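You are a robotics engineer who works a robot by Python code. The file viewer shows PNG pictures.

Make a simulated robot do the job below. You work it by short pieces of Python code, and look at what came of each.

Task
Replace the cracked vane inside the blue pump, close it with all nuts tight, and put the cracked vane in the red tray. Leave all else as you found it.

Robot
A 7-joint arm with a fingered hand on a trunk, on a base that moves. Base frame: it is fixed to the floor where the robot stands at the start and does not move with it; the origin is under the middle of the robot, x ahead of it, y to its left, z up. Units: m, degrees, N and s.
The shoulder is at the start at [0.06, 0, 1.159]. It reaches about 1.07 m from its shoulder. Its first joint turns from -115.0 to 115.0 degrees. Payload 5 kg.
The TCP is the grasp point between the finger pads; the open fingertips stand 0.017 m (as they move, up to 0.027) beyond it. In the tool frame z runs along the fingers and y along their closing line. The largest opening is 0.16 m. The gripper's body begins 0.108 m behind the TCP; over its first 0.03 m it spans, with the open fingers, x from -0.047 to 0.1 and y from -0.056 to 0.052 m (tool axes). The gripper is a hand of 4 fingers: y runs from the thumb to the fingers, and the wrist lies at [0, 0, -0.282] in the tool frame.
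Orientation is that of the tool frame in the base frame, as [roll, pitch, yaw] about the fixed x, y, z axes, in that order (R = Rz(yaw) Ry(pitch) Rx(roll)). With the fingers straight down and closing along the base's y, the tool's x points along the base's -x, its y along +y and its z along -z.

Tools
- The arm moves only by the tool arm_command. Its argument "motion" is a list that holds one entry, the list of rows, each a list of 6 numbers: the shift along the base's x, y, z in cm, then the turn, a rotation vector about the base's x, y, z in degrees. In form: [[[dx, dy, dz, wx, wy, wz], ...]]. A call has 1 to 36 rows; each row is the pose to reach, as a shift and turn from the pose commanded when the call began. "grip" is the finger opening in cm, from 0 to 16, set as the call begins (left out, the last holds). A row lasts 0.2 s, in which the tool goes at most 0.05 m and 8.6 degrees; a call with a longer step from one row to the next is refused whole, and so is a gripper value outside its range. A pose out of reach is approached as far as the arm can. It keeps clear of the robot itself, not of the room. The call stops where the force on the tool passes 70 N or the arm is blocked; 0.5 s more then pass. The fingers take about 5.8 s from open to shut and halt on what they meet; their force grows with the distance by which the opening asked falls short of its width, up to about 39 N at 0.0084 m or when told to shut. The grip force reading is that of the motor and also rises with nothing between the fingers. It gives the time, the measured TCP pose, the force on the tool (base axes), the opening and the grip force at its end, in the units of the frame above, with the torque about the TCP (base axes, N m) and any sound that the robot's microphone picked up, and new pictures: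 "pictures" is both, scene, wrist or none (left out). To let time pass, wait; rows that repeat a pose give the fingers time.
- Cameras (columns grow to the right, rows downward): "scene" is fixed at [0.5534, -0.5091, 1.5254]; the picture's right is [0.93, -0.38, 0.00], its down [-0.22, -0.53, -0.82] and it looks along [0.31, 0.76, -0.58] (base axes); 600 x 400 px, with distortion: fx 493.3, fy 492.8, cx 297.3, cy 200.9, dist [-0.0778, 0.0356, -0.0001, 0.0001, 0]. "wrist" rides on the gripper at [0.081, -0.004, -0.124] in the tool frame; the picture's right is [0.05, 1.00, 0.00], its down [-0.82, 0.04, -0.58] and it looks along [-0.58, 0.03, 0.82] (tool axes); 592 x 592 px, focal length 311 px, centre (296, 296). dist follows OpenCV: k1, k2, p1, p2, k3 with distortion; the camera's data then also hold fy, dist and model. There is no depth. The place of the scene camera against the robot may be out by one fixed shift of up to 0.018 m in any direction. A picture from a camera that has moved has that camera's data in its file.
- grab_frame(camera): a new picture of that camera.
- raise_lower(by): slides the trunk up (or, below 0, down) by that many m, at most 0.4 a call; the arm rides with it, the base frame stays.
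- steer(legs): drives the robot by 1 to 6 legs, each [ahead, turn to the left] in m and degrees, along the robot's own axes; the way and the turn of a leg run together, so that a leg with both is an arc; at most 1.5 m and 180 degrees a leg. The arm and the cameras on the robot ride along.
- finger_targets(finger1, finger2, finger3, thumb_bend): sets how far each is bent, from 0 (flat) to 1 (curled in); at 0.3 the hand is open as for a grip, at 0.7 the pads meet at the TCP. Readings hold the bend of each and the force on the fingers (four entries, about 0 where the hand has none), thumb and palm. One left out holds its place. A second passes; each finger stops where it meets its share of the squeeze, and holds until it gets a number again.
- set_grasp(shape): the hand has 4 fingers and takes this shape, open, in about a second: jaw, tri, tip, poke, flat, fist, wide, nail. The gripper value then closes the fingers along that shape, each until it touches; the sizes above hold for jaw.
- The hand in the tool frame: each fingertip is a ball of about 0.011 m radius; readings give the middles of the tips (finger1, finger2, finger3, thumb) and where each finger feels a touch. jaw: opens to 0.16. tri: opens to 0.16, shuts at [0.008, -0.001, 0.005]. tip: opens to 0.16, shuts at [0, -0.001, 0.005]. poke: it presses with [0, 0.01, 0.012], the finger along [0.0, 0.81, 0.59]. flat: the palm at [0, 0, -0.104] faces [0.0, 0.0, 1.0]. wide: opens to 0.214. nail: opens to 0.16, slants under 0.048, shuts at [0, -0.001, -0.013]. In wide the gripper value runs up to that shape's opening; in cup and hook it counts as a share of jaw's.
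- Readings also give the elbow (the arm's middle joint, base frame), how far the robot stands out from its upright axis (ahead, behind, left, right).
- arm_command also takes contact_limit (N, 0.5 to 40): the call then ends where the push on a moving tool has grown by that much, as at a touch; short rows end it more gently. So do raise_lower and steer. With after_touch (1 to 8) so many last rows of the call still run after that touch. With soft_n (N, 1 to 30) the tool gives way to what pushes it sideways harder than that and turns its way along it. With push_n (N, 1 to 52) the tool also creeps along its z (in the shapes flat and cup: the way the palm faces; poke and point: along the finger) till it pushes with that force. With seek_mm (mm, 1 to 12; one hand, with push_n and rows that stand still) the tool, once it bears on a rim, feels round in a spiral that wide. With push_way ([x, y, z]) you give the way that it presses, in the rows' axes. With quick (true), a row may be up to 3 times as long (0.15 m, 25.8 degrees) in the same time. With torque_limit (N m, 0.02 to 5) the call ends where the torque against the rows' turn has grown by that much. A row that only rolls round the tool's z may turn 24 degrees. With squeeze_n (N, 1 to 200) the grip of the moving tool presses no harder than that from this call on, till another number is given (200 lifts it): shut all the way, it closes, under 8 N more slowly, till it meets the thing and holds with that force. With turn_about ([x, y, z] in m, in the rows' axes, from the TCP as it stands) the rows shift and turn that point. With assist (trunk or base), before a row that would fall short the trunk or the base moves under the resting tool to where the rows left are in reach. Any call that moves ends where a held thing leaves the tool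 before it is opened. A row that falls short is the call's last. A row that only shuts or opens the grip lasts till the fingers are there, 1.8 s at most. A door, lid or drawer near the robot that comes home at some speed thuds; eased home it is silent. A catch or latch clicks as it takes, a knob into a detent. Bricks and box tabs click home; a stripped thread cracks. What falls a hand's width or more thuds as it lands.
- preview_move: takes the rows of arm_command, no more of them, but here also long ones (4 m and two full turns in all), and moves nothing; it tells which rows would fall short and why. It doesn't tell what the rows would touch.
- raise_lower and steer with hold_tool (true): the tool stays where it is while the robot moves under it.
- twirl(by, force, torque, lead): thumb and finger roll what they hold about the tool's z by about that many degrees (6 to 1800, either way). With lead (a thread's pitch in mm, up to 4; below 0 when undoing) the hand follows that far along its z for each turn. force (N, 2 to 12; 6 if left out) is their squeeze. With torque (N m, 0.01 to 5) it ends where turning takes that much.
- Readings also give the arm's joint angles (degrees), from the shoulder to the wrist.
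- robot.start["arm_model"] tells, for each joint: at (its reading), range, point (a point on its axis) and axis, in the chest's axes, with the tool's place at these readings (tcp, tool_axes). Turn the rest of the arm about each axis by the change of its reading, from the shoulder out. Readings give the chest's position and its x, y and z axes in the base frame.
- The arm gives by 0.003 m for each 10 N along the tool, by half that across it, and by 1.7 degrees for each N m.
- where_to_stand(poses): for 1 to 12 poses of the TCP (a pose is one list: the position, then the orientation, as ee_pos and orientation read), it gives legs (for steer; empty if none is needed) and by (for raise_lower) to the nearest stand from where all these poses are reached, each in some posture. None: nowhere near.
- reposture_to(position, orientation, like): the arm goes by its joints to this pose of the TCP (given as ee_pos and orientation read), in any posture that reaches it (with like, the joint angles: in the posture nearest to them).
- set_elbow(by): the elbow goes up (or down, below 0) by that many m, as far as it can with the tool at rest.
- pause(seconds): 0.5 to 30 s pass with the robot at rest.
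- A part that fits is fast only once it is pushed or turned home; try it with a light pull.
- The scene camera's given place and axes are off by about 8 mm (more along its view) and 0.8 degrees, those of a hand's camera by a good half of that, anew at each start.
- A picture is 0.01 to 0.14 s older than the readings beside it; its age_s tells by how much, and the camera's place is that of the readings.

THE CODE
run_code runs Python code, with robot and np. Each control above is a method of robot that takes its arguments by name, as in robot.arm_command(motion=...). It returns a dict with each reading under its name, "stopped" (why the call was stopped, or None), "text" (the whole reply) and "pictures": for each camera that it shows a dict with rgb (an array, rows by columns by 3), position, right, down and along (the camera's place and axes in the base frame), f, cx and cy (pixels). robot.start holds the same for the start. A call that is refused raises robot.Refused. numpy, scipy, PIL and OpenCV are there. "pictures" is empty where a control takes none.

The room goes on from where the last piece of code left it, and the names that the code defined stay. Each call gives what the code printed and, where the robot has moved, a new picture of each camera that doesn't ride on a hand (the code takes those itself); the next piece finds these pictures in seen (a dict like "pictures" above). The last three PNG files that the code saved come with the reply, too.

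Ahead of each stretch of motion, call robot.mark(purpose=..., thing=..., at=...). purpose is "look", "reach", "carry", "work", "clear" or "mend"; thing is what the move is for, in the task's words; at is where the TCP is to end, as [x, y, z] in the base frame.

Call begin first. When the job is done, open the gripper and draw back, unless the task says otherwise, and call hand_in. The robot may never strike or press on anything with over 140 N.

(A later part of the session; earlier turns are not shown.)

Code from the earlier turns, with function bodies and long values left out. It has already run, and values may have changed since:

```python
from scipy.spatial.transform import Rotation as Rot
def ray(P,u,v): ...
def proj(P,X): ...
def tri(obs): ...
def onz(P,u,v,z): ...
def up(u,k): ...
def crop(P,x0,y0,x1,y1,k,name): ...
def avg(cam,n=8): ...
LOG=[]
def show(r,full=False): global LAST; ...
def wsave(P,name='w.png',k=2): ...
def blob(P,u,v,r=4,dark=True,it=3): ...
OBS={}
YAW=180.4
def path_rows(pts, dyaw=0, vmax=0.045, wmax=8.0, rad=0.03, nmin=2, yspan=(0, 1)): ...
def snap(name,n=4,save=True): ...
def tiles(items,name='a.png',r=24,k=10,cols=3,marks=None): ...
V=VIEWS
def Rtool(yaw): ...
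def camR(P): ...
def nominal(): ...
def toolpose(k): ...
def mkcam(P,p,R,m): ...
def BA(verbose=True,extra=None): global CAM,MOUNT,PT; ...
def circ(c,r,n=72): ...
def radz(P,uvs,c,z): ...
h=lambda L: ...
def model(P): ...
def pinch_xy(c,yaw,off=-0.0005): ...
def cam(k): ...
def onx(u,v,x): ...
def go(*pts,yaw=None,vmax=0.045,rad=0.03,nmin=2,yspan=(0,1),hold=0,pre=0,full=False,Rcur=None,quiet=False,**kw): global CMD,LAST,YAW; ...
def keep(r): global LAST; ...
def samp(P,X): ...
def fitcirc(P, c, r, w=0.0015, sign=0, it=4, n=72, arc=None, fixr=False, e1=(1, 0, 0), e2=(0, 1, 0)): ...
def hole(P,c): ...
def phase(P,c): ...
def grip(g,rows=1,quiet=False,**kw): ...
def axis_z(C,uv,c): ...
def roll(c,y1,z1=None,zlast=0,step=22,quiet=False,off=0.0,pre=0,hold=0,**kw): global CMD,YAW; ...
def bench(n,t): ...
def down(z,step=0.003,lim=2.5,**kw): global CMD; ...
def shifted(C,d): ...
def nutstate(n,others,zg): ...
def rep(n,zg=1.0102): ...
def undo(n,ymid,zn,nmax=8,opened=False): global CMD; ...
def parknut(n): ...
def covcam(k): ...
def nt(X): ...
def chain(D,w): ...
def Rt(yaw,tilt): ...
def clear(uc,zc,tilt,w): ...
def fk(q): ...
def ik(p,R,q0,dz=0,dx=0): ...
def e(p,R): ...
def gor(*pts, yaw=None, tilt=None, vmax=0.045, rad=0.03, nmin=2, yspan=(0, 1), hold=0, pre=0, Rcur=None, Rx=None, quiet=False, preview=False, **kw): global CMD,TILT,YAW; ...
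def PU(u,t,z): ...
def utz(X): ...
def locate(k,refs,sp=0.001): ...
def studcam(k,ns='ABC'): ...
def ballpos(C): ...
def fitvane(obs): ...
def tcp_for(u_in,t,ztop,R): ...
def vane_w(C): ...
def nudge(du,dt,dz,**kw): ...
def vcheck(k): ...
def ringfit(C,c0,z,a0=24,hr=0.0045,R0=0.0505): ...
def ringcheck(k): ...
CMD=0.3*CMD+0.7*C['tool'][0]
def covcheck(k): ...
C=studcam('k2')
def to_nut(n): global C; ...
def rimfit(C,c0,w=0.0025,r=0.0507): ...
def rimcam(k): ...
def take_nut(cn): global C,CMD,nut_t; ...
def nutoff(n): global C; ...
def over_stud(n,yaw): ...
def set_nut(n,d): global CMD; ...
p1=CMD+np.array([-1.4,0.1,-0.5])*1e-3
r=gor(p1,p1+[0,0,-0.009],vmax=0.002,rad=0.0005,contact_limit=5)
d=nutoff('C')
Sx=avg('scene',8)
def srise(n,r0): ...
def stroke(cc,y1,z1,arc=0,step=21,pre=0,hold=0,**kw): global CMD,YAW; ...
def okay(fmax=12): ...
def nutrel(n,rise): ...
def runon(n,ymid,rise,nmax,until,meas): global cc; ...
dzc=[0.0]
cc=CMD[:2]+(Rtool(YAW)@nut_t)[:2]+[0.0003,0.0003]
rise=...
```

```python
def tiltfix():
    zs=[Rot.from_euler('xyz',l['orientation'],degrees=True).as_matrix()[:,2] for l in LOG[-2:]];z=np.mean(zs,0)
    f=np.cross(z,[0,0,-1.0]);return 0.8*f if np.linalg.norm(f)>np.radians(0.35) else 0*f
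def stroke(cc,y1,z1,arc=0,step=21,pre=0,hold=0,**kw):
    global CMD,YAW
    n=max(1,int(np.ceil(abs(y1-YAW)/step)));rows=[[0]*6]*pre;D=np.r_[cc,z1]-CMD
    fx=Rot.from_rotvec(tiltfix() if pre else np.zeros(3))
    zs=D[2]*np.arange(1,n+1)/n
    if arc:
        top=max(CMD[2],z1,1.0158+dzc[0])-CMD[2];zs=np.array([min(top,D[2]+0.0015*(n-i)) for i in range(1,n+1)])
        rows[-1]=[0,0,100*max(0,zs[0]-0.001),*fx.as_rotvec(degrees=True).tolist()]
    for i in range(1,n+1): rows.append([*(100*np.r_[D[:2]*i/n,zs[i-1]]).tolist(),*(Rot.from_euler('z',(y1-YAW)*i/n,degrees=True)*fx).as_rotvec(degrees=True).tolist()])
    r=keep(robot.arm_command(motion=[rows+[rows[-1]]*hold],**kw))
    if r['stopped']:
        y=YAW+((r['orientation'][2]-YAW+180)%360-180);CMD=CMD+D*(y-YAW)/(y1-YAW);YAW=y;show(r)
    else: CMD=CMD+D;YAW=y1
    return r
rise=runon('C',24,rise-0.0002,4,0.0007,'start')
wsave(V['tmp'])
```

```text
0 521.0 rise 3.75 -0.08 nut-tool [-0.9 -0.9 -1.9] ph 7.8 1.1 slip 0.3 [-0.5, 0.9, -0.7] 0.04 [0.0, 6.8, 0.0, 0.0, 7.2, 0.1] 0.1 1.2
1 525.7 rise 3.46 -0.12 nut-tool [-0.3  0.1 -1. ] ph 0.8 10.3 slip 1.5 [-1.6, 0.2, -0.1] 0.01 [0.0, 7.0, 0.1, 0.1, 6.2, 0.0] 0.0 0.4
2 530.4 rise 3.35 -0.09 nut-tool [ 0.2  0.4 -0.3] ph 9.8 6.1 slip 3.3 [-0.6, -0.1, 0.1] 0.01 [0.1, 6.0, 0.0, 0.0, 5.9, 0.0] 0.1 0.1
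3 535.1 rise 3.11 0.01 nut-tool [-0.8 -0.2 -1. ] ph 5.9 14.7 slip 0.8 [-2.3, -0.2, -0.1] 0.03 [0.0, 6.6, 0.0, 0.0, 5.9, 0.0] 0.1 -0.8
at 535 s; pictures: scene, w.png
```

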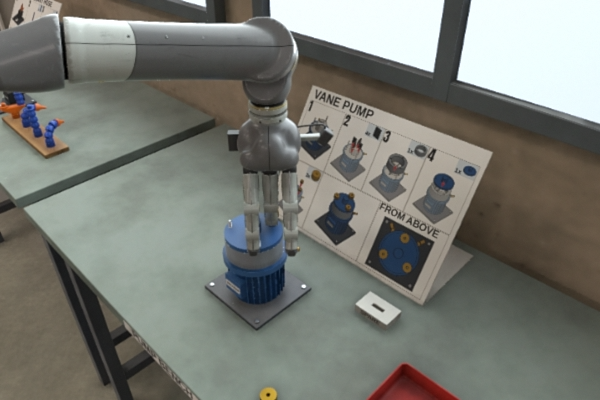

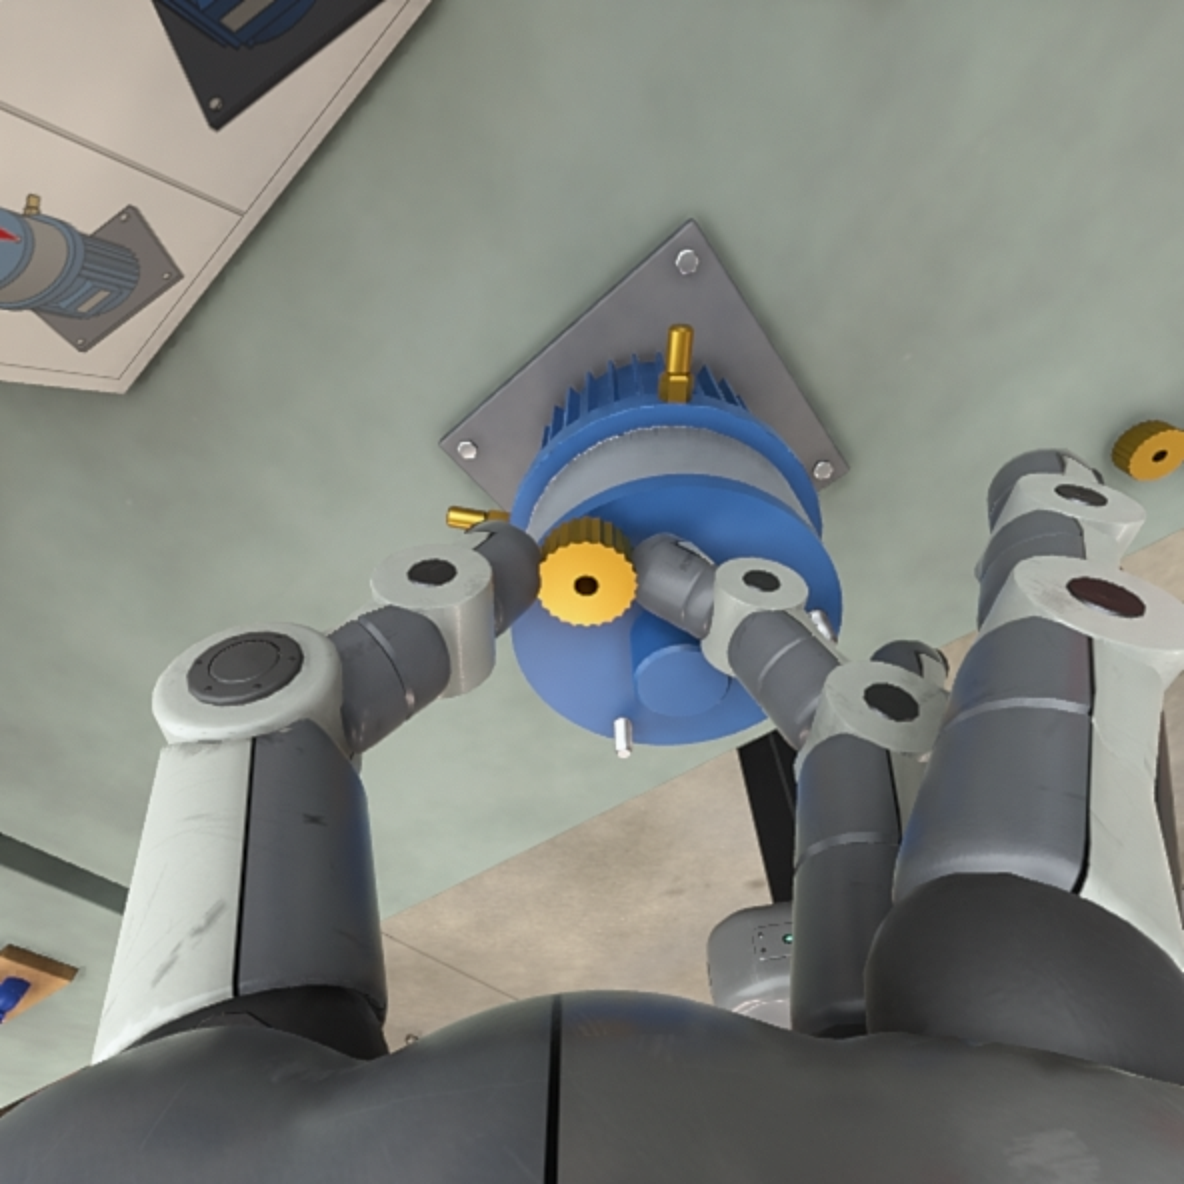

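```python
rise=runon('C',24,rise,14,0.0005,'start');print(rise,YAW,LAST['gripper_width'],dzc)
```

```text
0 539.7 rise 3.0 0.0 nut-tool [ 0.1  0.1 -1.3] ph 14.6 7.9 slip 0.3 [-2.4, 1.1, 0.4] 0.09 [0.1, 6.9, 0.0, 0.0, 6.8, 0.0] 0.1 0.7
1 544.4 rise 2.85 0.03 nut-tool [-0.4  0.4 -2.5] ph 7.6 4.7 slip 4.1 [-0.1, 0.0, 2.0] 0.01 [0.1, 6.9, 0.0, 0.1, 7.1, 0.1] 0.0 1.4
2 549.8 rise 2.5 -0.04 nut-tool [-0.2 -0.9  0.2] ph 4.6 13.5 slip 0.9 [-0.9, -0.8, -2.8] 0.05 [0.1, 6.0, 0.0, 0.0, 5.4, 0.0] 0.4 -1.4
3 555.1 rise 2.35 -0.06 nut-tool [-0.2  0.3 -0.9] ph 13.2 5.9 slip -0.3 [-1.1, 0.2, 0.4] 0.03 [0.1, 6.7, 0.0, 0.1, 6.3, 0.1] 0.0 -0.8
4 560.0 rise 2.0 -0.02 nut-tool [-0.5 -0.4 -0.9] ph 5.4 2.8 slip 4.4 [-0.1, -1.4, 0.2] 0.02 [0.0, 6.5, 0.0, 0.1, 5.2, 0.0] 0.1 -0.7
5 565.2 rise 1.48 -0.12 nut-tool [ 0.1 -0.4 -2.1] ph 2.6 12.6 slip 2.0 [0.3, -0.5, 0.5] 0.02 [0.1, 5.9, 0.1, 0.0, 6.3, 0.0] 0.1 -0.2
6 570.1 rise 1.37 -0.07 nut-tool [ 0.1 -0.9 -3. ] ph 12.3 5.2 slip -0.1 [-1.8, -0.1, 0.1] 0.04 [0.1, 6.3, 0.0, 0.0, 5.6, 0.1] 0.1 -0.8
7 574.9 rise 1.13 0.03 nut-tool [-0.3  0.2 -2.6] ph 4.6 1.5 slip 3.9 [1.2, 2.6, -0.9] 0.02 [0.0, 5.9, 0.0, 0.0, 8.1, 0.0] 0.1 0.3
8 579.9 rise 0.97 0.06 nut-tool [ 0.4 -0.4 -1.9] ph 1.0 11.0 slip 2.0 [3.4, -0.1, 0.0] 0.04 [0.0, 5.2, 0.1, 0.0, 6.3, 0.0] 0.1 -0.3
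9 584.9 rise 0.87 0.04 nut-tool [ 0.1 -0.2 -2.9] ph 11.3 4.3 slip 0.0 [0.5, 1.7, -1.2] 0.01 [0.0, 5.4, 0.0, 0.0, 7.1, 0.0] 0.1 -0.0
10 589.8 rise 0.56 -0.02 nut-tool [ 0.   0.9 -2.9] ph 3.7 0.1 slip 3.4 [-3.9, 1.1, -0.2] 0.01 [0.0, 6.4, 0.0, 0.1, 6.0, 0.1] 0.1 0.0
11 594.5 rise 0.52 -0.05 nut-tool [-0.1 -0.5 -2.2] ph 14.5 9.5 slip 2.0 [1.1, 0.7, 1.1] 0.04 [0.0, 5.7, 0.0, 0.0, 7.5, 0.0] 0.2 -1.5
rise 0.0003272241584594047
0.0003272241584594047 64 0.0315 [np.float64(0.0006851936246213921)]
at 597 s; pictures: scene
```

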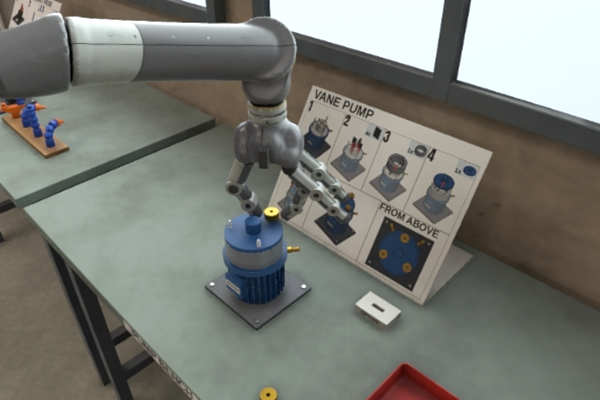

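```python
def firm(n,ymid,step=4,lim=0.15,back=True):
    global cc
    if back:
        grip(3.2,quiet=True)
        stroke(cc,ymid+40,1.0136+dzc[0],arc=1,pre=1)
        if not okay():return
    grip(1.2,squeeze_n=28,rows=7,quiet=True);d,ph0=nutrel(n,0.0002);print('grip',LAST['finger_force'],LAST['finger forces'],np.round(d*1e3,1),ph0,LAST.get('touch'),LAST['ee_pos'])
    if not okay() or LAST['finger_force']<24 or np.linalg.norm(d[:2])>0.002 or d[2]<-0.0052:return
    r=stroke(CMD[:2]+0.5*d[:2],ymid-40,CMD[2]-0.0002,step=step,torque_limit=lim)
    d,ph1=nutrel(n,0.0001);print('yaw',round(YAW,1),'ph',ph1,np.round(d*1e3,1),LAST['wrist_torque'],LAST['wrist_force'],LAST['finger forces'])
    return bool(r['stopped'])
s_=firm('C',24,step=5,back=False);print(s_)
if s_ is False: print(firm('C',24,step=3))
wsave(V['tmp'])
```

```text
grip 28.1 [0.0, 25.9, 0.0, 0.0, 25.6, 0.0] [-0.1 -0.4 -3.1] 7.7 [None, [-0.0011, 0.0122, 0.0067], None, [0.0013, -0.0128, 0.0027]] [0.766, 0.1506, 1.0133]
yaw -16 ph 3.2 [-0.3  0.5 -3.6] [-0.09, -0.01, 0.08] [1.6, 1.3, -0.1] [0.0, 25.5, 0.0, 0.1, 27.3, 0.1]
False
grip 12.8 [0.0, 13.2, 0.0, 0.1, 12.5, 0.0] [ 0.5 -0.6 -5.1] 2.6 [None, [0.0012, 0.014, 0.0065], None, [0.0009, -0.0113, 0.0039]] [0.7661, 0.1499, 1.0155]
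None
at 608 s; pictures: scene, w.png
```

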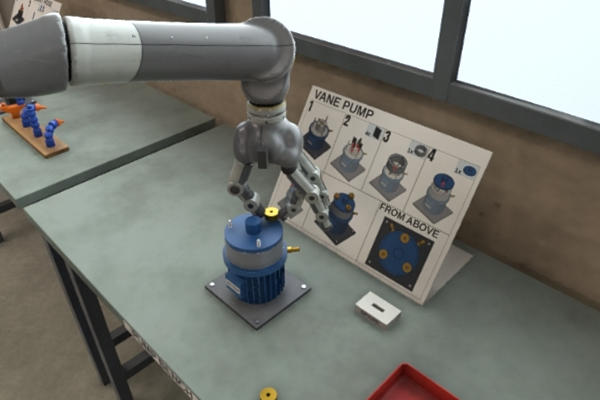

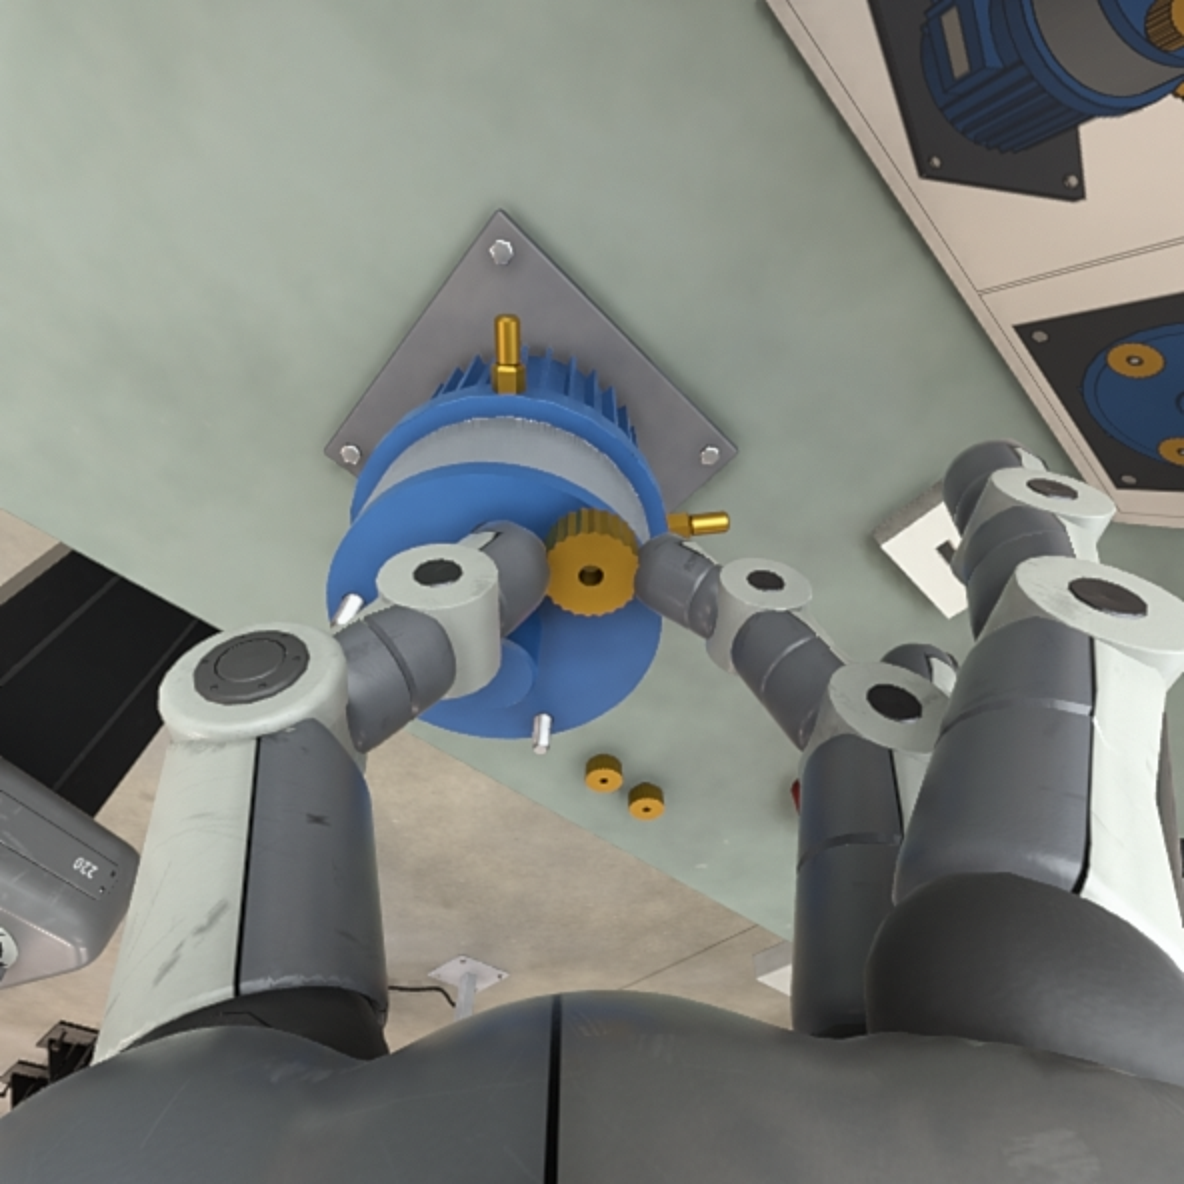

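```python
def firmgrip(n):
    d,_=nutrel(n,0.0001);zz=0.5*(LAST['ee_pos'][2]+PT[n][2]+0.0001-d[2]);dz=np.clip(1.0131-zz,-0.003,0.001)
    gor(CMD+np.r_[0.5*d[:2],dz],nmin=1,hold=8,grip=1.2,squeeze_n=30,quiet=True)
    d,ph0=nutrel(n,0.0001);print('grip',LAST['finger_force'],LAST['finger forces'],np.round(d*1e3,1),ph0,LAST.get('touch'),LAST['ee_pos'],LAST['wrist_force'])
    return okay() and LAST['finger_force']>24 and np.linalg.norm(d[:2])<0.002
def turn(n,y1,step,**kw):
    r=stroke(CMD[:2],y1,CMD[2]+(y1-YAW)/360e3,step=step,**kw)
    d,ph1=nutrel(n,0.0);print('yaw',round(YAW,1),LAST['orientation'],'ph',ph1,np.round(d*1e3,1),'T',LAST['wrist_torque'],LAST['wrist_force'],LAST['finger forces'],[k for k in r if 'sound' in k or 'hear' in k]);return r
print(srise('C',0.0001))
grip(2.9,quiet=True)
if firmgrip('C'): turn('C',-14,2.5,torque_limit=0.18)
wsave(V['tmp'])
```

```text
(np.float64(-0.0001963344950756428), np.float64(-0.040000000000020464))
grip 29.9 [0.0, 25.5, 0.0, 0.1, 27.4, 0.0] [ 0.9  0.8 -1.7] 2.7 [None, [0.0014, 0.014, 0.0055], None, [0.0013, -0.0132, 0.0044]] [0.7648, 0.1498, 1.012] [-1.1, -2.3, 1.5]
yaw -14 [179.9, 0.0, -14.0] ph 7.5 [ 0.5 -0.5 -1.9] T [-0.1, 0.03, 0.08] [-4.0, 1.5, 0.0] [0.0, 27.7, 0.0, 0.0, 29.2, 0.0] []
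at 619 s; pictures: scene, w.png
```

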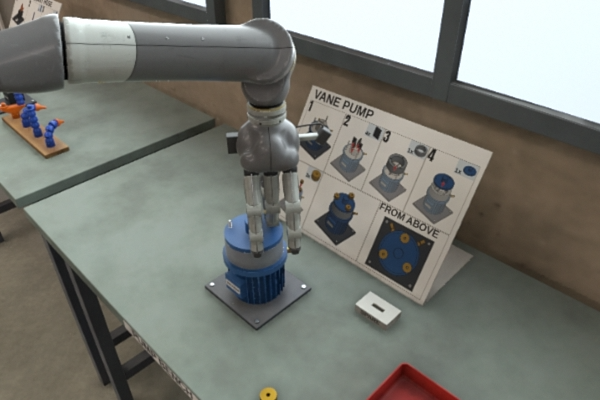

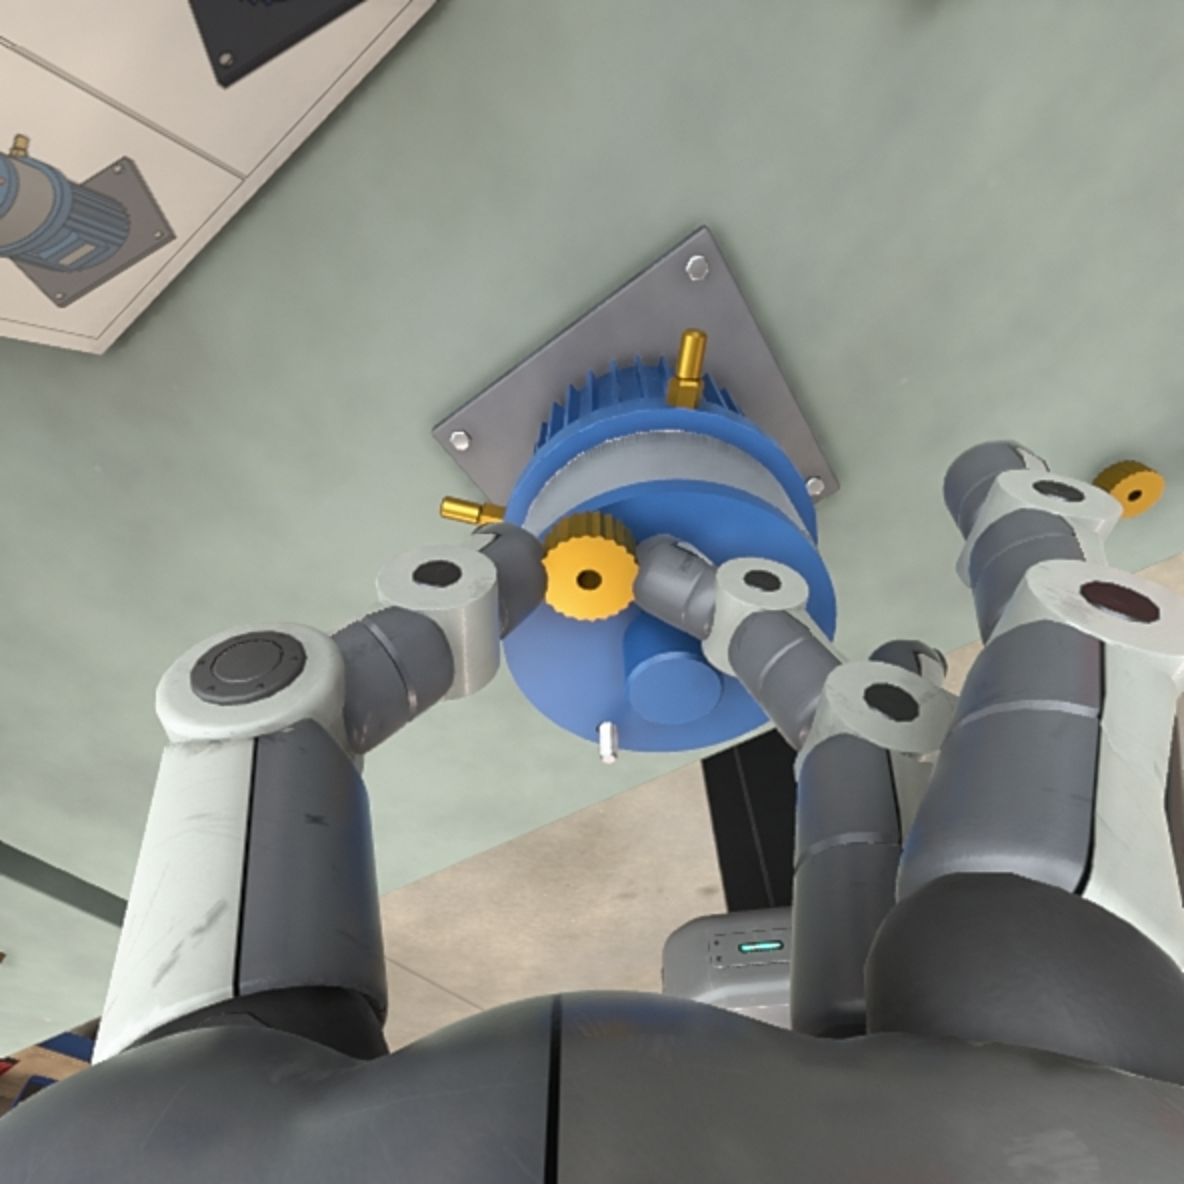

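```python
print(LOG[-1]['text']);print([ (l['t'],l['wrist_torque']) for l in LOG[-9:]])
print({k for l in LOG for k in l if not k.startswith('stopped in')})
for l in LOG:
    if 'sound' in l['text'] or 'crack' in l['text'] or 'click' in l['text'] or 'thud' in l['text']:print(l['t'],l['text'][-200:])
snap('cT',8,False);C=rimcam('cT');uv,c1,_,_=hole(C,PT['C']);print(axis_z(C,uv,PT['C']),C['q'],phase(C,c1))
tiles([(V['cT'],294,285),(V['c2'],294,285)],r=36,k=10,cols=2)
```

```text
t: 619.3
ee_pos: [0.7651, 0.1501, 1.0121]
orientation: [179.9, 0.0, -14.0]
wrist_force: [-4.0, 1.5, 0.0]
wrist_torque: [-0.1, 0.03, 0.08]
gripper_width: 0.0217
finger_force: 29.8
shape: tip
bend: [0.27, 0.66, 0.27, 0.65]
finger forces: [0.0, 27.7, 0.0, 0.0, 29.2, 0.0]
fingertips: [[0.0301, 0.0935, 0.004], [-0.0005, 0.0197, 0.0061], [-0.0293, 0.0936, 0.0052], [0.0002, -0.0222, 0.0033]]
touch: [-, [0.0016, 0.0124, 0.0059], -, [0.0002, -0.0131, 0.0029]]
joint angles: [-31.6, 33.7, -29.7, 70.1, -12.9, 96.2, 78.7]
elbow: [0.3724, 0.1136, 1.3222]
joints allow a turn about the tool's z of: [160.0, -270.0]
trunk travel left (down, up): [-0.629, 0.361]
robot x, y, heading: [0.0952, 0.001, 0.2]
stands out: [0.777, 0.302, 0.345, 0.345]
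chest position: [0.0962, 0.0006, 1.0201]
chest axes: [[1.0, 0.0074, 0.0003], [-0.0074, 1.0, -0.0004], [-0.0003, 0.0004, 1.0]]
[(597.0, [-0.02, 0.01, -0.01]), (599.1, [-0.02, -0.12, 0.01]), (602.9, [-0.09, -0.01, 0.08]), (604.4, [-0.05, -0.02, -0.05]), (605.9, [-0.02, -0.01, -0.01]), (608.1, [-0.02, -0.05, 0.03]), (609.4, [-0.04, 0.0, -0.02]), (611.7, [0.03, -0.01, -0.01]), (619.3, [-0.1, 0.03, 0.08])]
{'text', 'elbow', 'finger_force', 'fingers rolled', 'finger forces', 'chest axes', 'trunk travel left (down, up)', 'stopped', 'stands out', 'joint angles', 'shape', 'wrist_torque', 'gripper_width', 'chest position', 'fingertips', 'orientation', 't', 'bend', 'ee_pos', 'mean force', 'wrist_force', "joints allow a turn about the tool's z of", 'strokes', 'touch', 'robot x, y, heading'}
(np.float64(1.0093630098624669), np.float64(0.00014579384869199056)) (133, 0.12) (24, 7.5)
at 619 s; pictures: a.png
```

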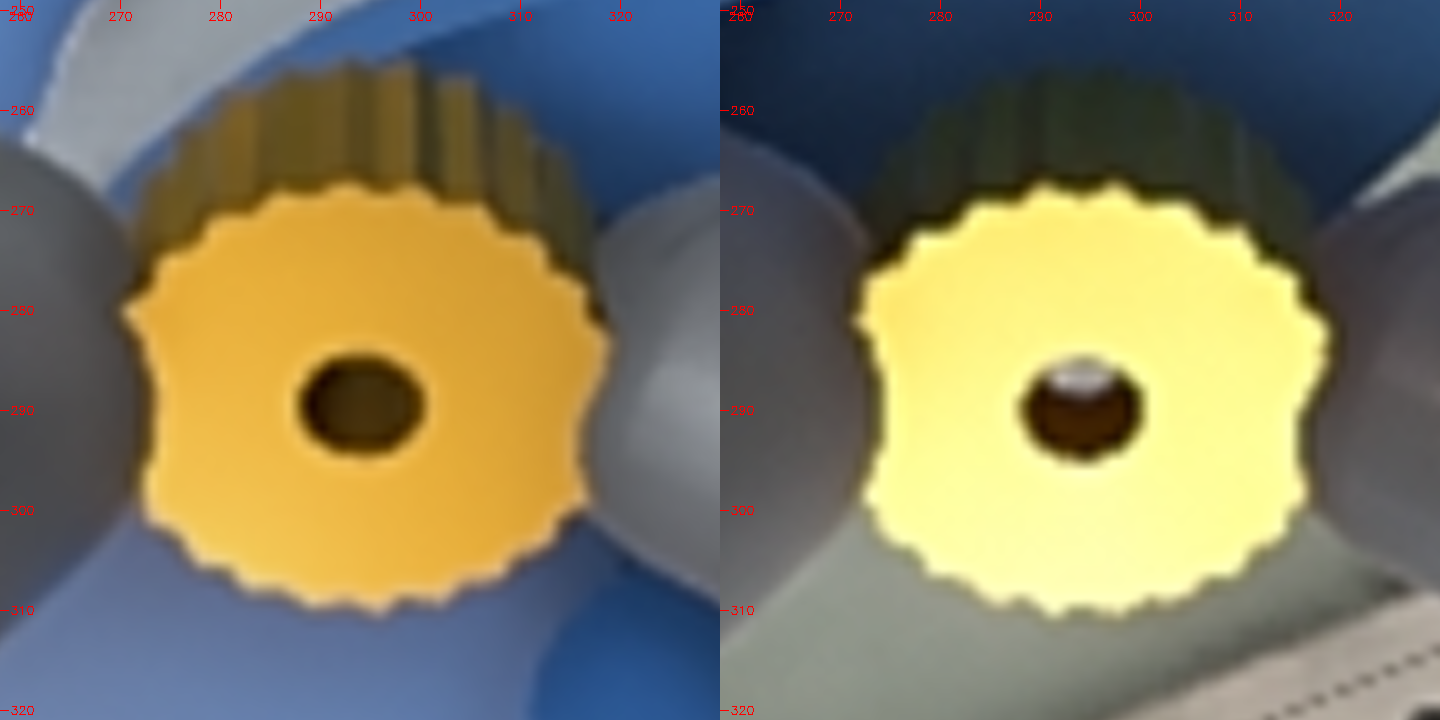

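```python
r=turn('C',-18,2)
```

```text
yaw -18 [-179.7, 0.2, -18.2] ph 3.4 [ 0.4 -0.4 -1.9] T [-0.12, 0.08, 0.09] [-4.2, 2.1, 0.3] [0.0, 29.6, 0.0, 0.1, 29.0, 0.0] []
at 620 s; pictures: scene
```

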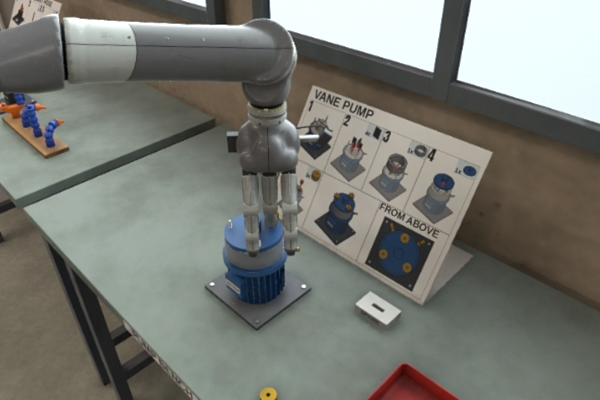

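```python
def swing(y):
    grip(3.2,quiet=True)
    stroke(cc,y,1.0142,arc=1,pre=1);return okay()
if swing(64):
    print(srise('C',0.0))
    if firmgrip('C'): turn('C',-16,2.5,torque_limit=0.2)
wsave(V['tmp'])
```

```text
(np.float64(-0.00017451955117836983), np.float64(-0.03000000000002956))
grip 29.9 [0.0, 26.2, 0.0, 0.1, 28.2, 0.1] [ 0.7  1.  -2.3] 1.8 [None, [0.0006, 0.0123, 0.0058], None, [-0.0002, -0.0115, 0.0026]] [0.7663, 0.1491, 1.012] [-1.9, 0.2, -0.3]
t 629.7 stop stopped in row 8: the torque grew by the amount asked; the commanded pose is now the measured one pos [0.766, 0.1495, 1.012] ori [179.8, -0.1, 47.5] F [-1.0, 0.0, -0.6] T [-0.01, -0.03, 0.08] w 0.0206 ff 29.9 [0.1, 26.8, 0.0, 0.0, 28.8, 0.1] tips [0.0001, 0.0206, 0.006] [-0.0001, -0.0214, 0.0022] {'touch': [None, [0.0001, 0.0128, 0.0053], None, [0.0003, -0.0131, 0.0036]], "joints allow a turn about the tool's z of": [220.0, -210.0], 'stopped in row 8': 'the torque grew by the amount asked; the commanded pose is now the measured one'}
yaw 47.5 [179.8, -0.1, 47.5] ph 3.0 [ 0.9  0.7 -2.4] T [-0.01, -0.03, 0.08] [-1.0, 0.0, -0.6] [0.1, 26.8, 0.0, 0.0, 28.8, 0.1] []
at 630 s; pictures: scene, w.png
```

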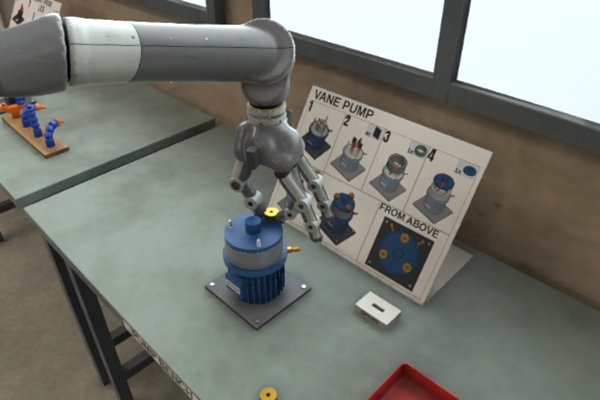

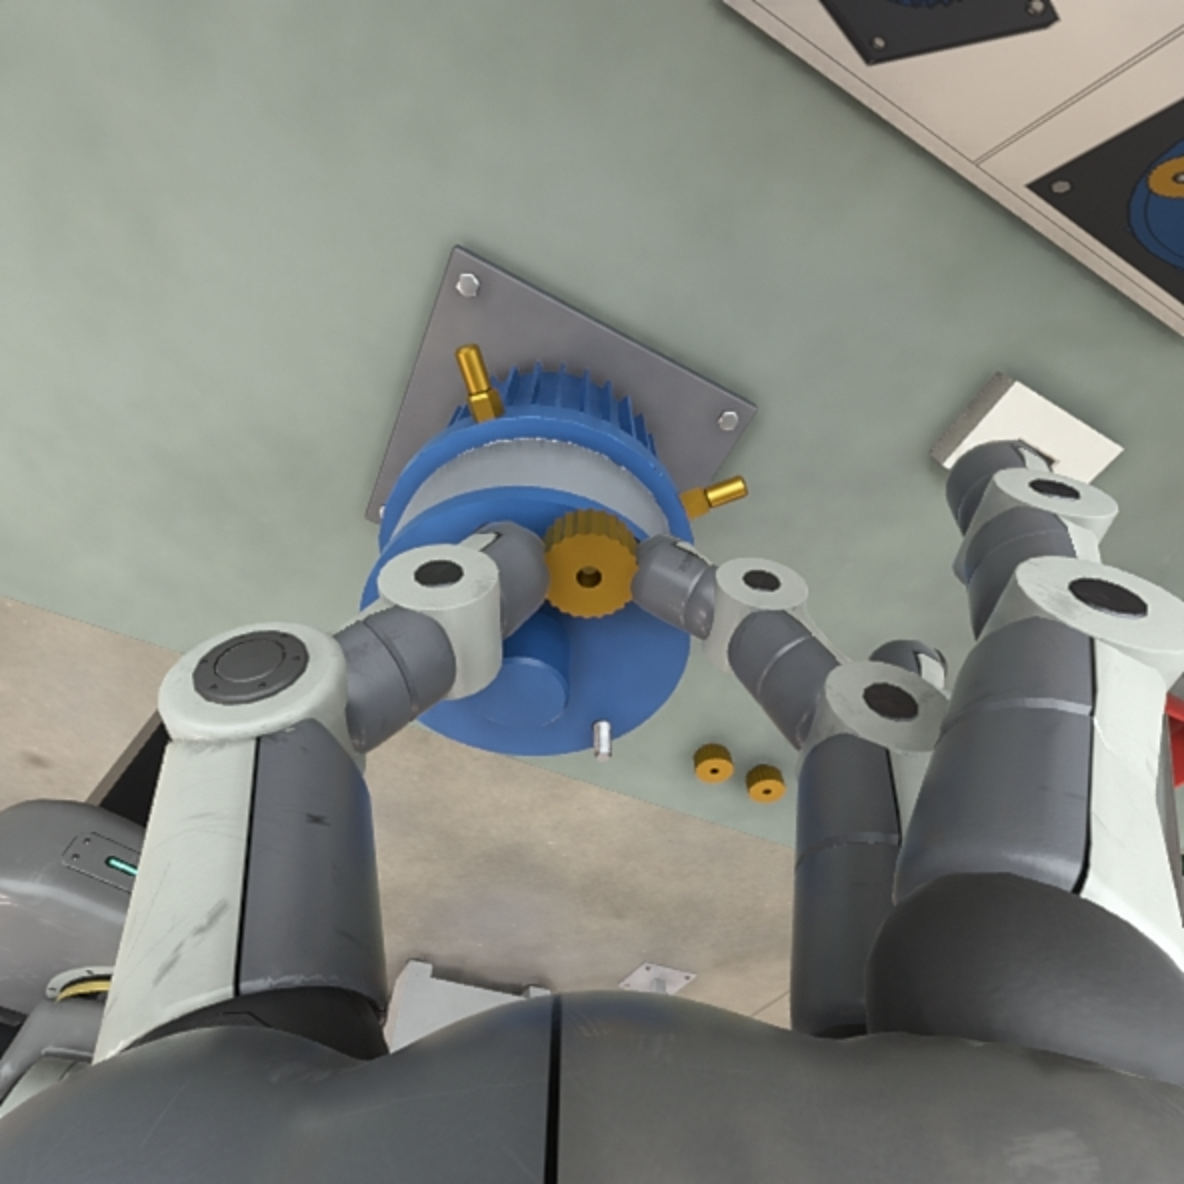

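```python
r=turn('C',YAW-4,2)
if r['wrist_torque'][2]<0.3: r=turn('C',YAW-4,2)
```

```text
yaw 43.5 [179.9, 0.0, 43.7] ph 1.2 [ 0.9  0.7 -2.1] T [-0.01, -0.01, 0.19] [-2.7, -0.7, -0.1] [0.0, 27.1, 0.0, 0.1, 30.2, 0.0] []
yaw 39.5 [179.9, 0.0, 39.6] ph 12.1 [ 0.8  0.4 -2.6] T [-0.04, 0.03, 0.22] [-1.2, -1.1, 0.6] [0.0, 27.6, 0.0, 0.0, 29.1, 0.1] []
at 631 s; pictures: scene
```

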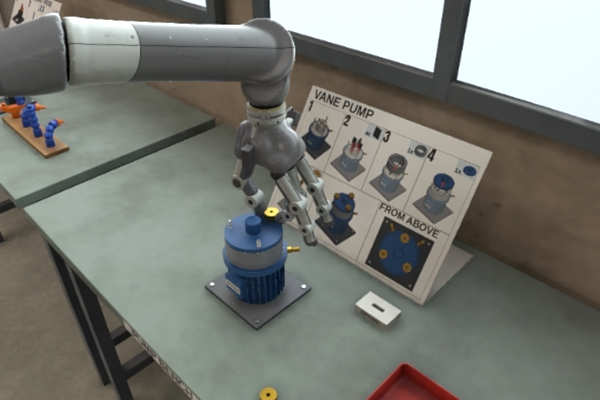

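```python
r=turn('C',YAW-10,2)
print([robot.grab_frame(camera='wrist')['text'] for i in range(1)])
```

```text
yaw 29.5 [179.9, 0.0, 29.9] ph 11.1 [ 1.4  0.9 -3.3] T [-0.03, 0.0, 0.17] [-6.5, -1.7, -0.2] [0.1, 24.1, 0.0, 0.0, 30.9, 0.0] []
['taken']
at 632 s; pictures: scene
```

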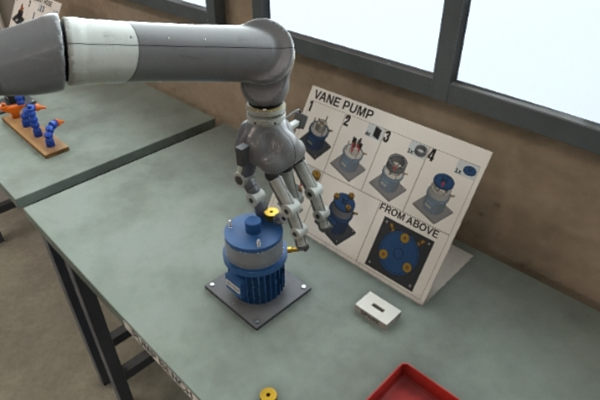

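```python
def firmgrip(n,sq=39):
    d,_=nutrel(n,0.0001);zz=0.5*(LAST['ee_pos'][2]+PT[n][2]+0.0001-d[2]);dz=np.clip(1.0129-zz,-0.003,0.001)
    gor(CMD+np.r_[0.6*d[:2],dz],nmin=1,hold=10,grip=0,squeeze_n=sq,quiet=True)
    d,ph0=nutrel(n,0.0001);print('grip',LAST['finger_force'],LAST['finger forces'],np.round(d*1e3,1),ph0,LAST.get('touch'),LAST['ee_pos'],LAST['wrist_force'])
    return okay() and LAST['finger_force']>24 and np.linalg.norm(d[:2])<0.002
grip(2.95,quiet=True)
if firmgrip('C'):
    r=turn('C',YAW-8,2)
```

```text
grip 39.1 [0.0, 34.0, 0.0, 0.0, 37.0, 0.0] [ 0.4  1.  -2.3] 11.7 [None, [0.0007, 0.0118, 0.0046], None, [0.0016, -0.0139, 0.0037]] [0.7661, 0.1489, 1.0117] [-5.2, -1.4, -0.3]
yaw 21.5 [-179.8, 0.1, 21.9] ph 11.2 [ 1.   0.7 -1.8] T [-0.06, -0.02, 0.19] [-7.3, -0.6, -0.1] [0.0, 33.3, 0.1, 0.0, 37.4, 0.0] []
at 638 s; pictures: scene
```

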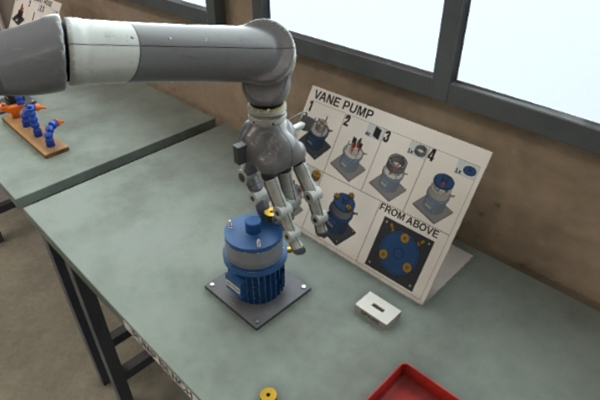

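```python
for l in LOG[-7:]: print(l['t'],l['orientation'],l['wrist_torque'],l['wrist_force'],l.get('touch'),l['fingertips'][1],l['fingertips'][3],l['gripper_width'])
for i in range(2):
    r=keep(robot.pause(seconds=0.5));print(r['t'],r['orientation'],r['wrist_torque'],r['wrist_force'],r.get('mean force'),r['finger forces'])
print(nutrel('C',0))
```

```text
629.7 [179.8, -0.1, 47.5] [-0.01, -0.03, 0.08] [-1.0, 0.0, -0.6] [None, [0.0001, 0.0128, 0.0053], None, [0.0003, -0.0131, 0.0036]] [0.0001, 0.0206, 0.006] [-0.0001, -0.0214, 0.0022] 0.0206
630.4 [179.9, 0.0, 43.7] [-0.01, -0.01, 0.19] [-2.7, -0.7, -0.1] [None, [-0.0006, 0.0127, 0.0062], None, [0.0005, -0.0132, 0.004]] [0.0001, 0.0206, 0.006] [-0.0001, -0.0214, 0.0022] 0.0206
631.0 [179.9, 0.0, 39.6] [-0.04, 0.03, 0.22] [-1.2, -1.1, 0.6] [None, [0.0002, 0.013, 0.0061], None, [-0.0003, -0.0122, 0.0033]] [0.0001, 0.0206, 0.006] [-0.0001, -0.0214, 0.0022] 0.0206
632.2 [179.9, 0.0, 29.9] [-0.03, 0.0, 0.17] [-6.5, -1.7, -0.2] [None, [0.0018, 0.0129, 0.0067], None, [0.002, -0.013, 0.0045]] [0.0001, 0.0206, 0.006] [0.0, -0.0213, 0.0022] 0.0206
634.7 [179.9, 0.1, 29.9] [-0.01, -0.01, -0.01] [0.3, 1.0, 0.9] [None, None, None, [-0.0034, -0.0291, 0.0181]] [0.0002, 0.0242, 0.0055] [-0.0005, -0.026, 0.0041] 0.0293
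637.1 [180.0, 0.2, 29.4] [-0.02, 0.0, 0.06] [-5.2, -1.4, -0.3] [None, [0.0007, 0.0118, 0.0046], None, [0.0016, -0.0139, 0.0037]] [0.0002, 0.0182, 0.0045] [0.0002, -0.0217, 0.0033] 0.0217
638.2 [-179.8, 0.1, 21.9] [-0.06, -0.02, 0.19] [-7.3, -0.6, -0.1] [None, [0.0007, 0.0119, 0.0048], None, [0.0004, -0.0132, 0.003]] [0.0002, 0.0182, 0.0045] [0.0002, -0.0217, 0.0033] 0.0218
638.7 [-180.0, 0.2, 21.7] [-0.08, 0.02, 0.21] [-7.3, -1.0, -0.2] [-7.47, -1.79, 0.3] [0.1, 33.4, 0.1, 0.0, 37.6, 0.0]
639.2 [-180.0, 0.2, 21.7] [-0.1, -0.01, 0.22] [-7.0, -2.3, -0.3] [-7.22, -1.38, -0.04] [0.1, 33.5, 0.0, 0.0, 37.9, 0.1]
(array([ 0.0011,  0.0008, -0.0017]), 11.1)
at 639 s; pictures: scene
```

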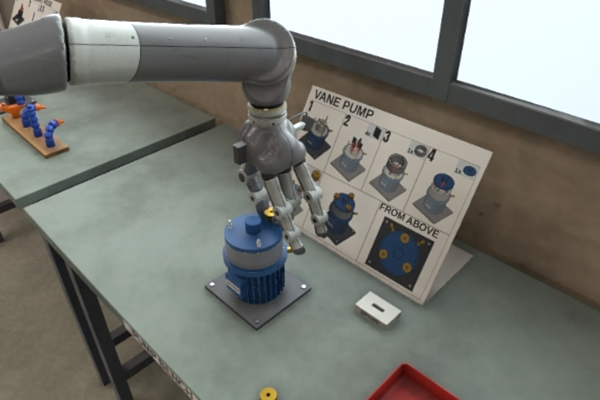

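```python
r=turn('C',YAW-6,2);print(r.get('touch'))
```

```text
yaw 15.5 [179.9, 0.3, 15.6] ph 10.6 [ 0.1  0.5 -1.3] T [-0.1, 0.01, 0.1] [-4.7, -1.5, 0.2] [0.0, 34.3, 0.1, 0.0, 34.2, 0.0] []
[None, [0.0009, 0.0121, 0.0045], None, [-0.0016, -0.0135, 0.0037]]
at 640 s; pictures: scene
```

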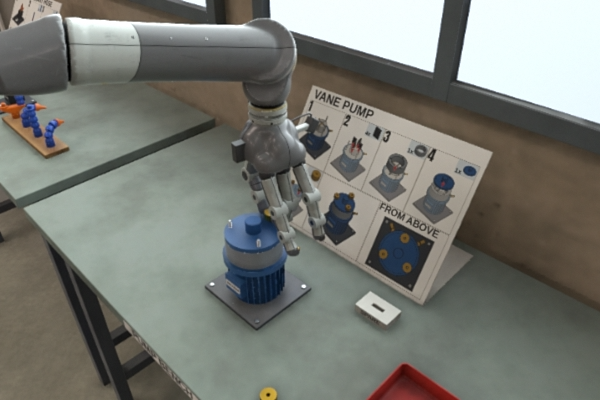

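```python
r=turn('C',YAW-9,3,torque_limit=0.25);print(r.get('touch'))
```

```text
yaw 6.5 [179.7, -0.1, 6.8] ph 4.9 [-0.8  0.2 -2.1] T [-0.1, -0.02, 0.19] [-2.4, 0.4, -1.5] [0.0, 34.0, 0.0, 0.0, 34.7, 0.1] []
[None, [0.0002, 0.0121, 0.0053], None, [0.0002, -0.0133, 0.0031]]
at 641 s; pictures: scene
```

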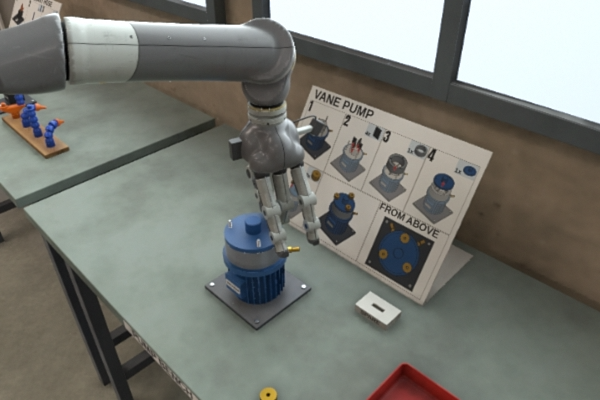

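```python
print({k for l in LOG[-15:] for k in l if not k.startswith('stopped in')}-set(LOG[3]))
robot.mark(purpose='clear',thing='nut',at=[*CMD[:2],1.06])
grip(3.4,quiet=True);print(LAST['gripper_width'],LAST['finger forces'],nutrel('C',0))
assert LAST['gripper_width']>0.03
cn=to_nut('B');print('C rise',srise('C',0))
take_nut(cn)
d=over_stud('B',184)
```

```text
{'mean force'}
0.0334 [0.0, 0.0, 0.0, 0.1, 0.0, 0.0] (array([-0.0016,  0.0006, -0.0035]), 5.7)
((np.float64(294.89999981218784), np.float64(268.22625421230407)), array([ 0.6699, -0.0994,  0.868 ]), np.float64(0.002935676858930769), np.float64(0.05373819905302559)) [ 0.6696 -0.1004  0.891 ] [179.9, -0.3, 113.7]
C rise (np.float64(-0.005824590020577217), np.float64(-1.8400000000000318))
nut-tool [-0.5058  1.0132 -0.5054] [0.0, 0.0, 0.1, 0.0, 0.0, 0.0]
held [ 0.0335 -0.1047 -1.8291] [0.0, 7.0, 0.0, 0.0, 6.9, 0.1] 0.0228 [None, [-0.0003, 0.0124, 0.006], None, [-0.0003, -0.0123, 0.0042]]
rim (135, 0.18) nut-stud mm [-1.9  -1.38 18.49] by model [-1.9  -1.4  18.49] [180.0, -0.1, -175.9] [0.6, -0.4, -0.1]
at 655 s; pictures: scene, w.png
```

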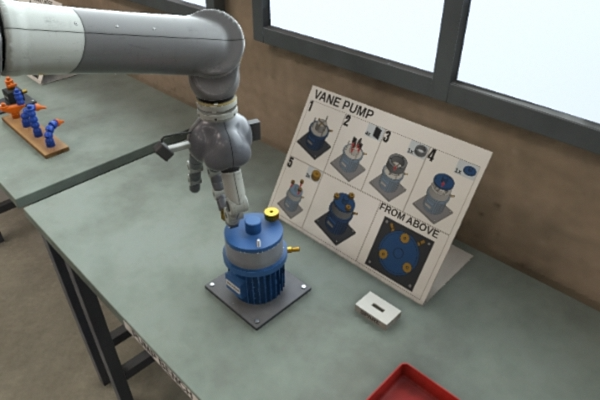

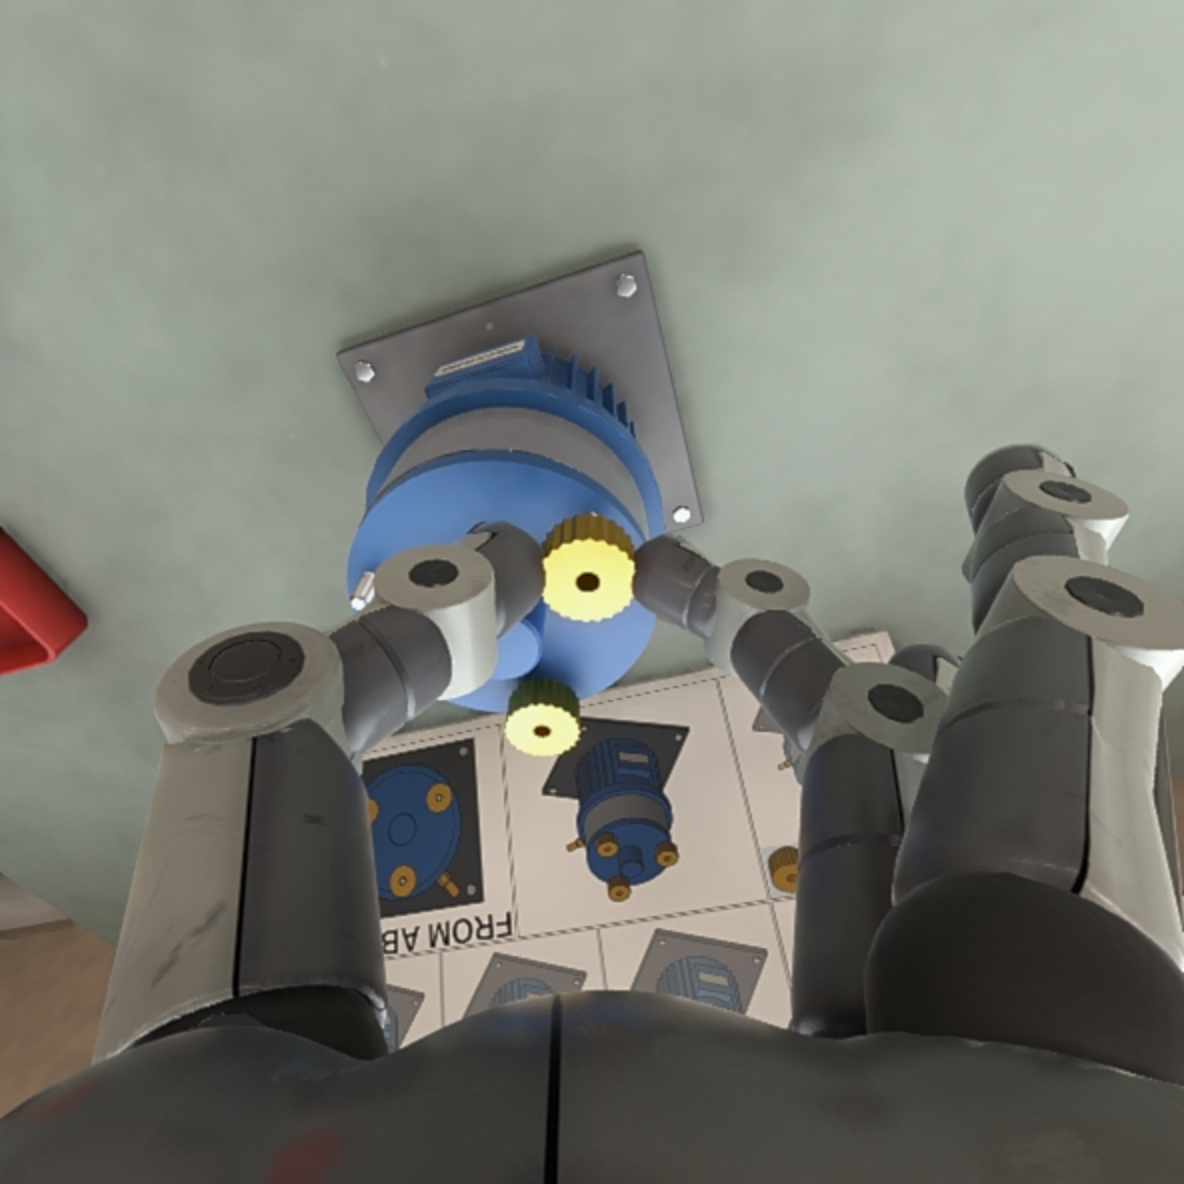

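```python
print('C',srise('C',0))
def set_nut(n,d):
    global CMD
    if np.linalg.norm(d[:2])>0.0008:
        gor(CMD+np.r_[-0.6*d[:2],0.0158-d[2]],nmin=2,hold=1,quiet=True);d=nutoff(n)
    p1=CMD+np.r_[-0.6*d[:2],-0.001]
    r=gor(p1,p1+[0,0,0.0025-d[2]],vmax=0.002,rad=0.0005,contact_limit=5)
    if r['stopped']:CMD[2]=r['ee_pos'][2]
    return nutoff(n)
d=set_nut('B',d)
```

```text
C (np.float64(-0.00023996438287025076), np.float64(0.0))
rim (145, 0.17) nut-stud mm [ 0.85 -0.61 15.07] by model [ 0.85 -0.63 15.07] [180.0, -0.1, -175.9] [0.5, 1.2, -0.8]
t 657.7 stop stopped in row 10: the force on the tool changed by as much as was asked; the commanded pose now lies on the row's line, as far along as the tool got pos [0.6929, 0.1581, 1.0169] ori [180.0, 0.0, -175.9] F [-0.6, -1.4, 1.3] T [-0.01, -0.03, -0.02] w 0.0229 ff 8.9 [0.0, 7.4, 0.0, 0.0, 7.9, 0.0] tips [0.0006, 0.02, 0.007] [0.0006, -0.0237, 0.0037] {'touch': [None, [0.0006, 0.0116, 0.0069], None, [-0.0003, -0.0126, 0.004]], "joints allow a turn about the tool's z of": [360.0, -80.0], 'stopped in row 10': "the force on the tool changed by as much as was asked; the commanded pose now lies on the row's line, as far along as the tool got"}
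  read-cmd mm [-1.  -0.8  3.7] [-10.9, 20.0, 6.6, 86.2, -28.1, 88.0, -101.7]
rim (149, 0.13) nut-stud mm [-0.13 -0.36  4.77] by model [-0.18 -0.04  4.77] [180.0, 0.0, -175.9] [-0.6, -1.4, 1.3]
at 658 s; pictures: scene, w.png
```

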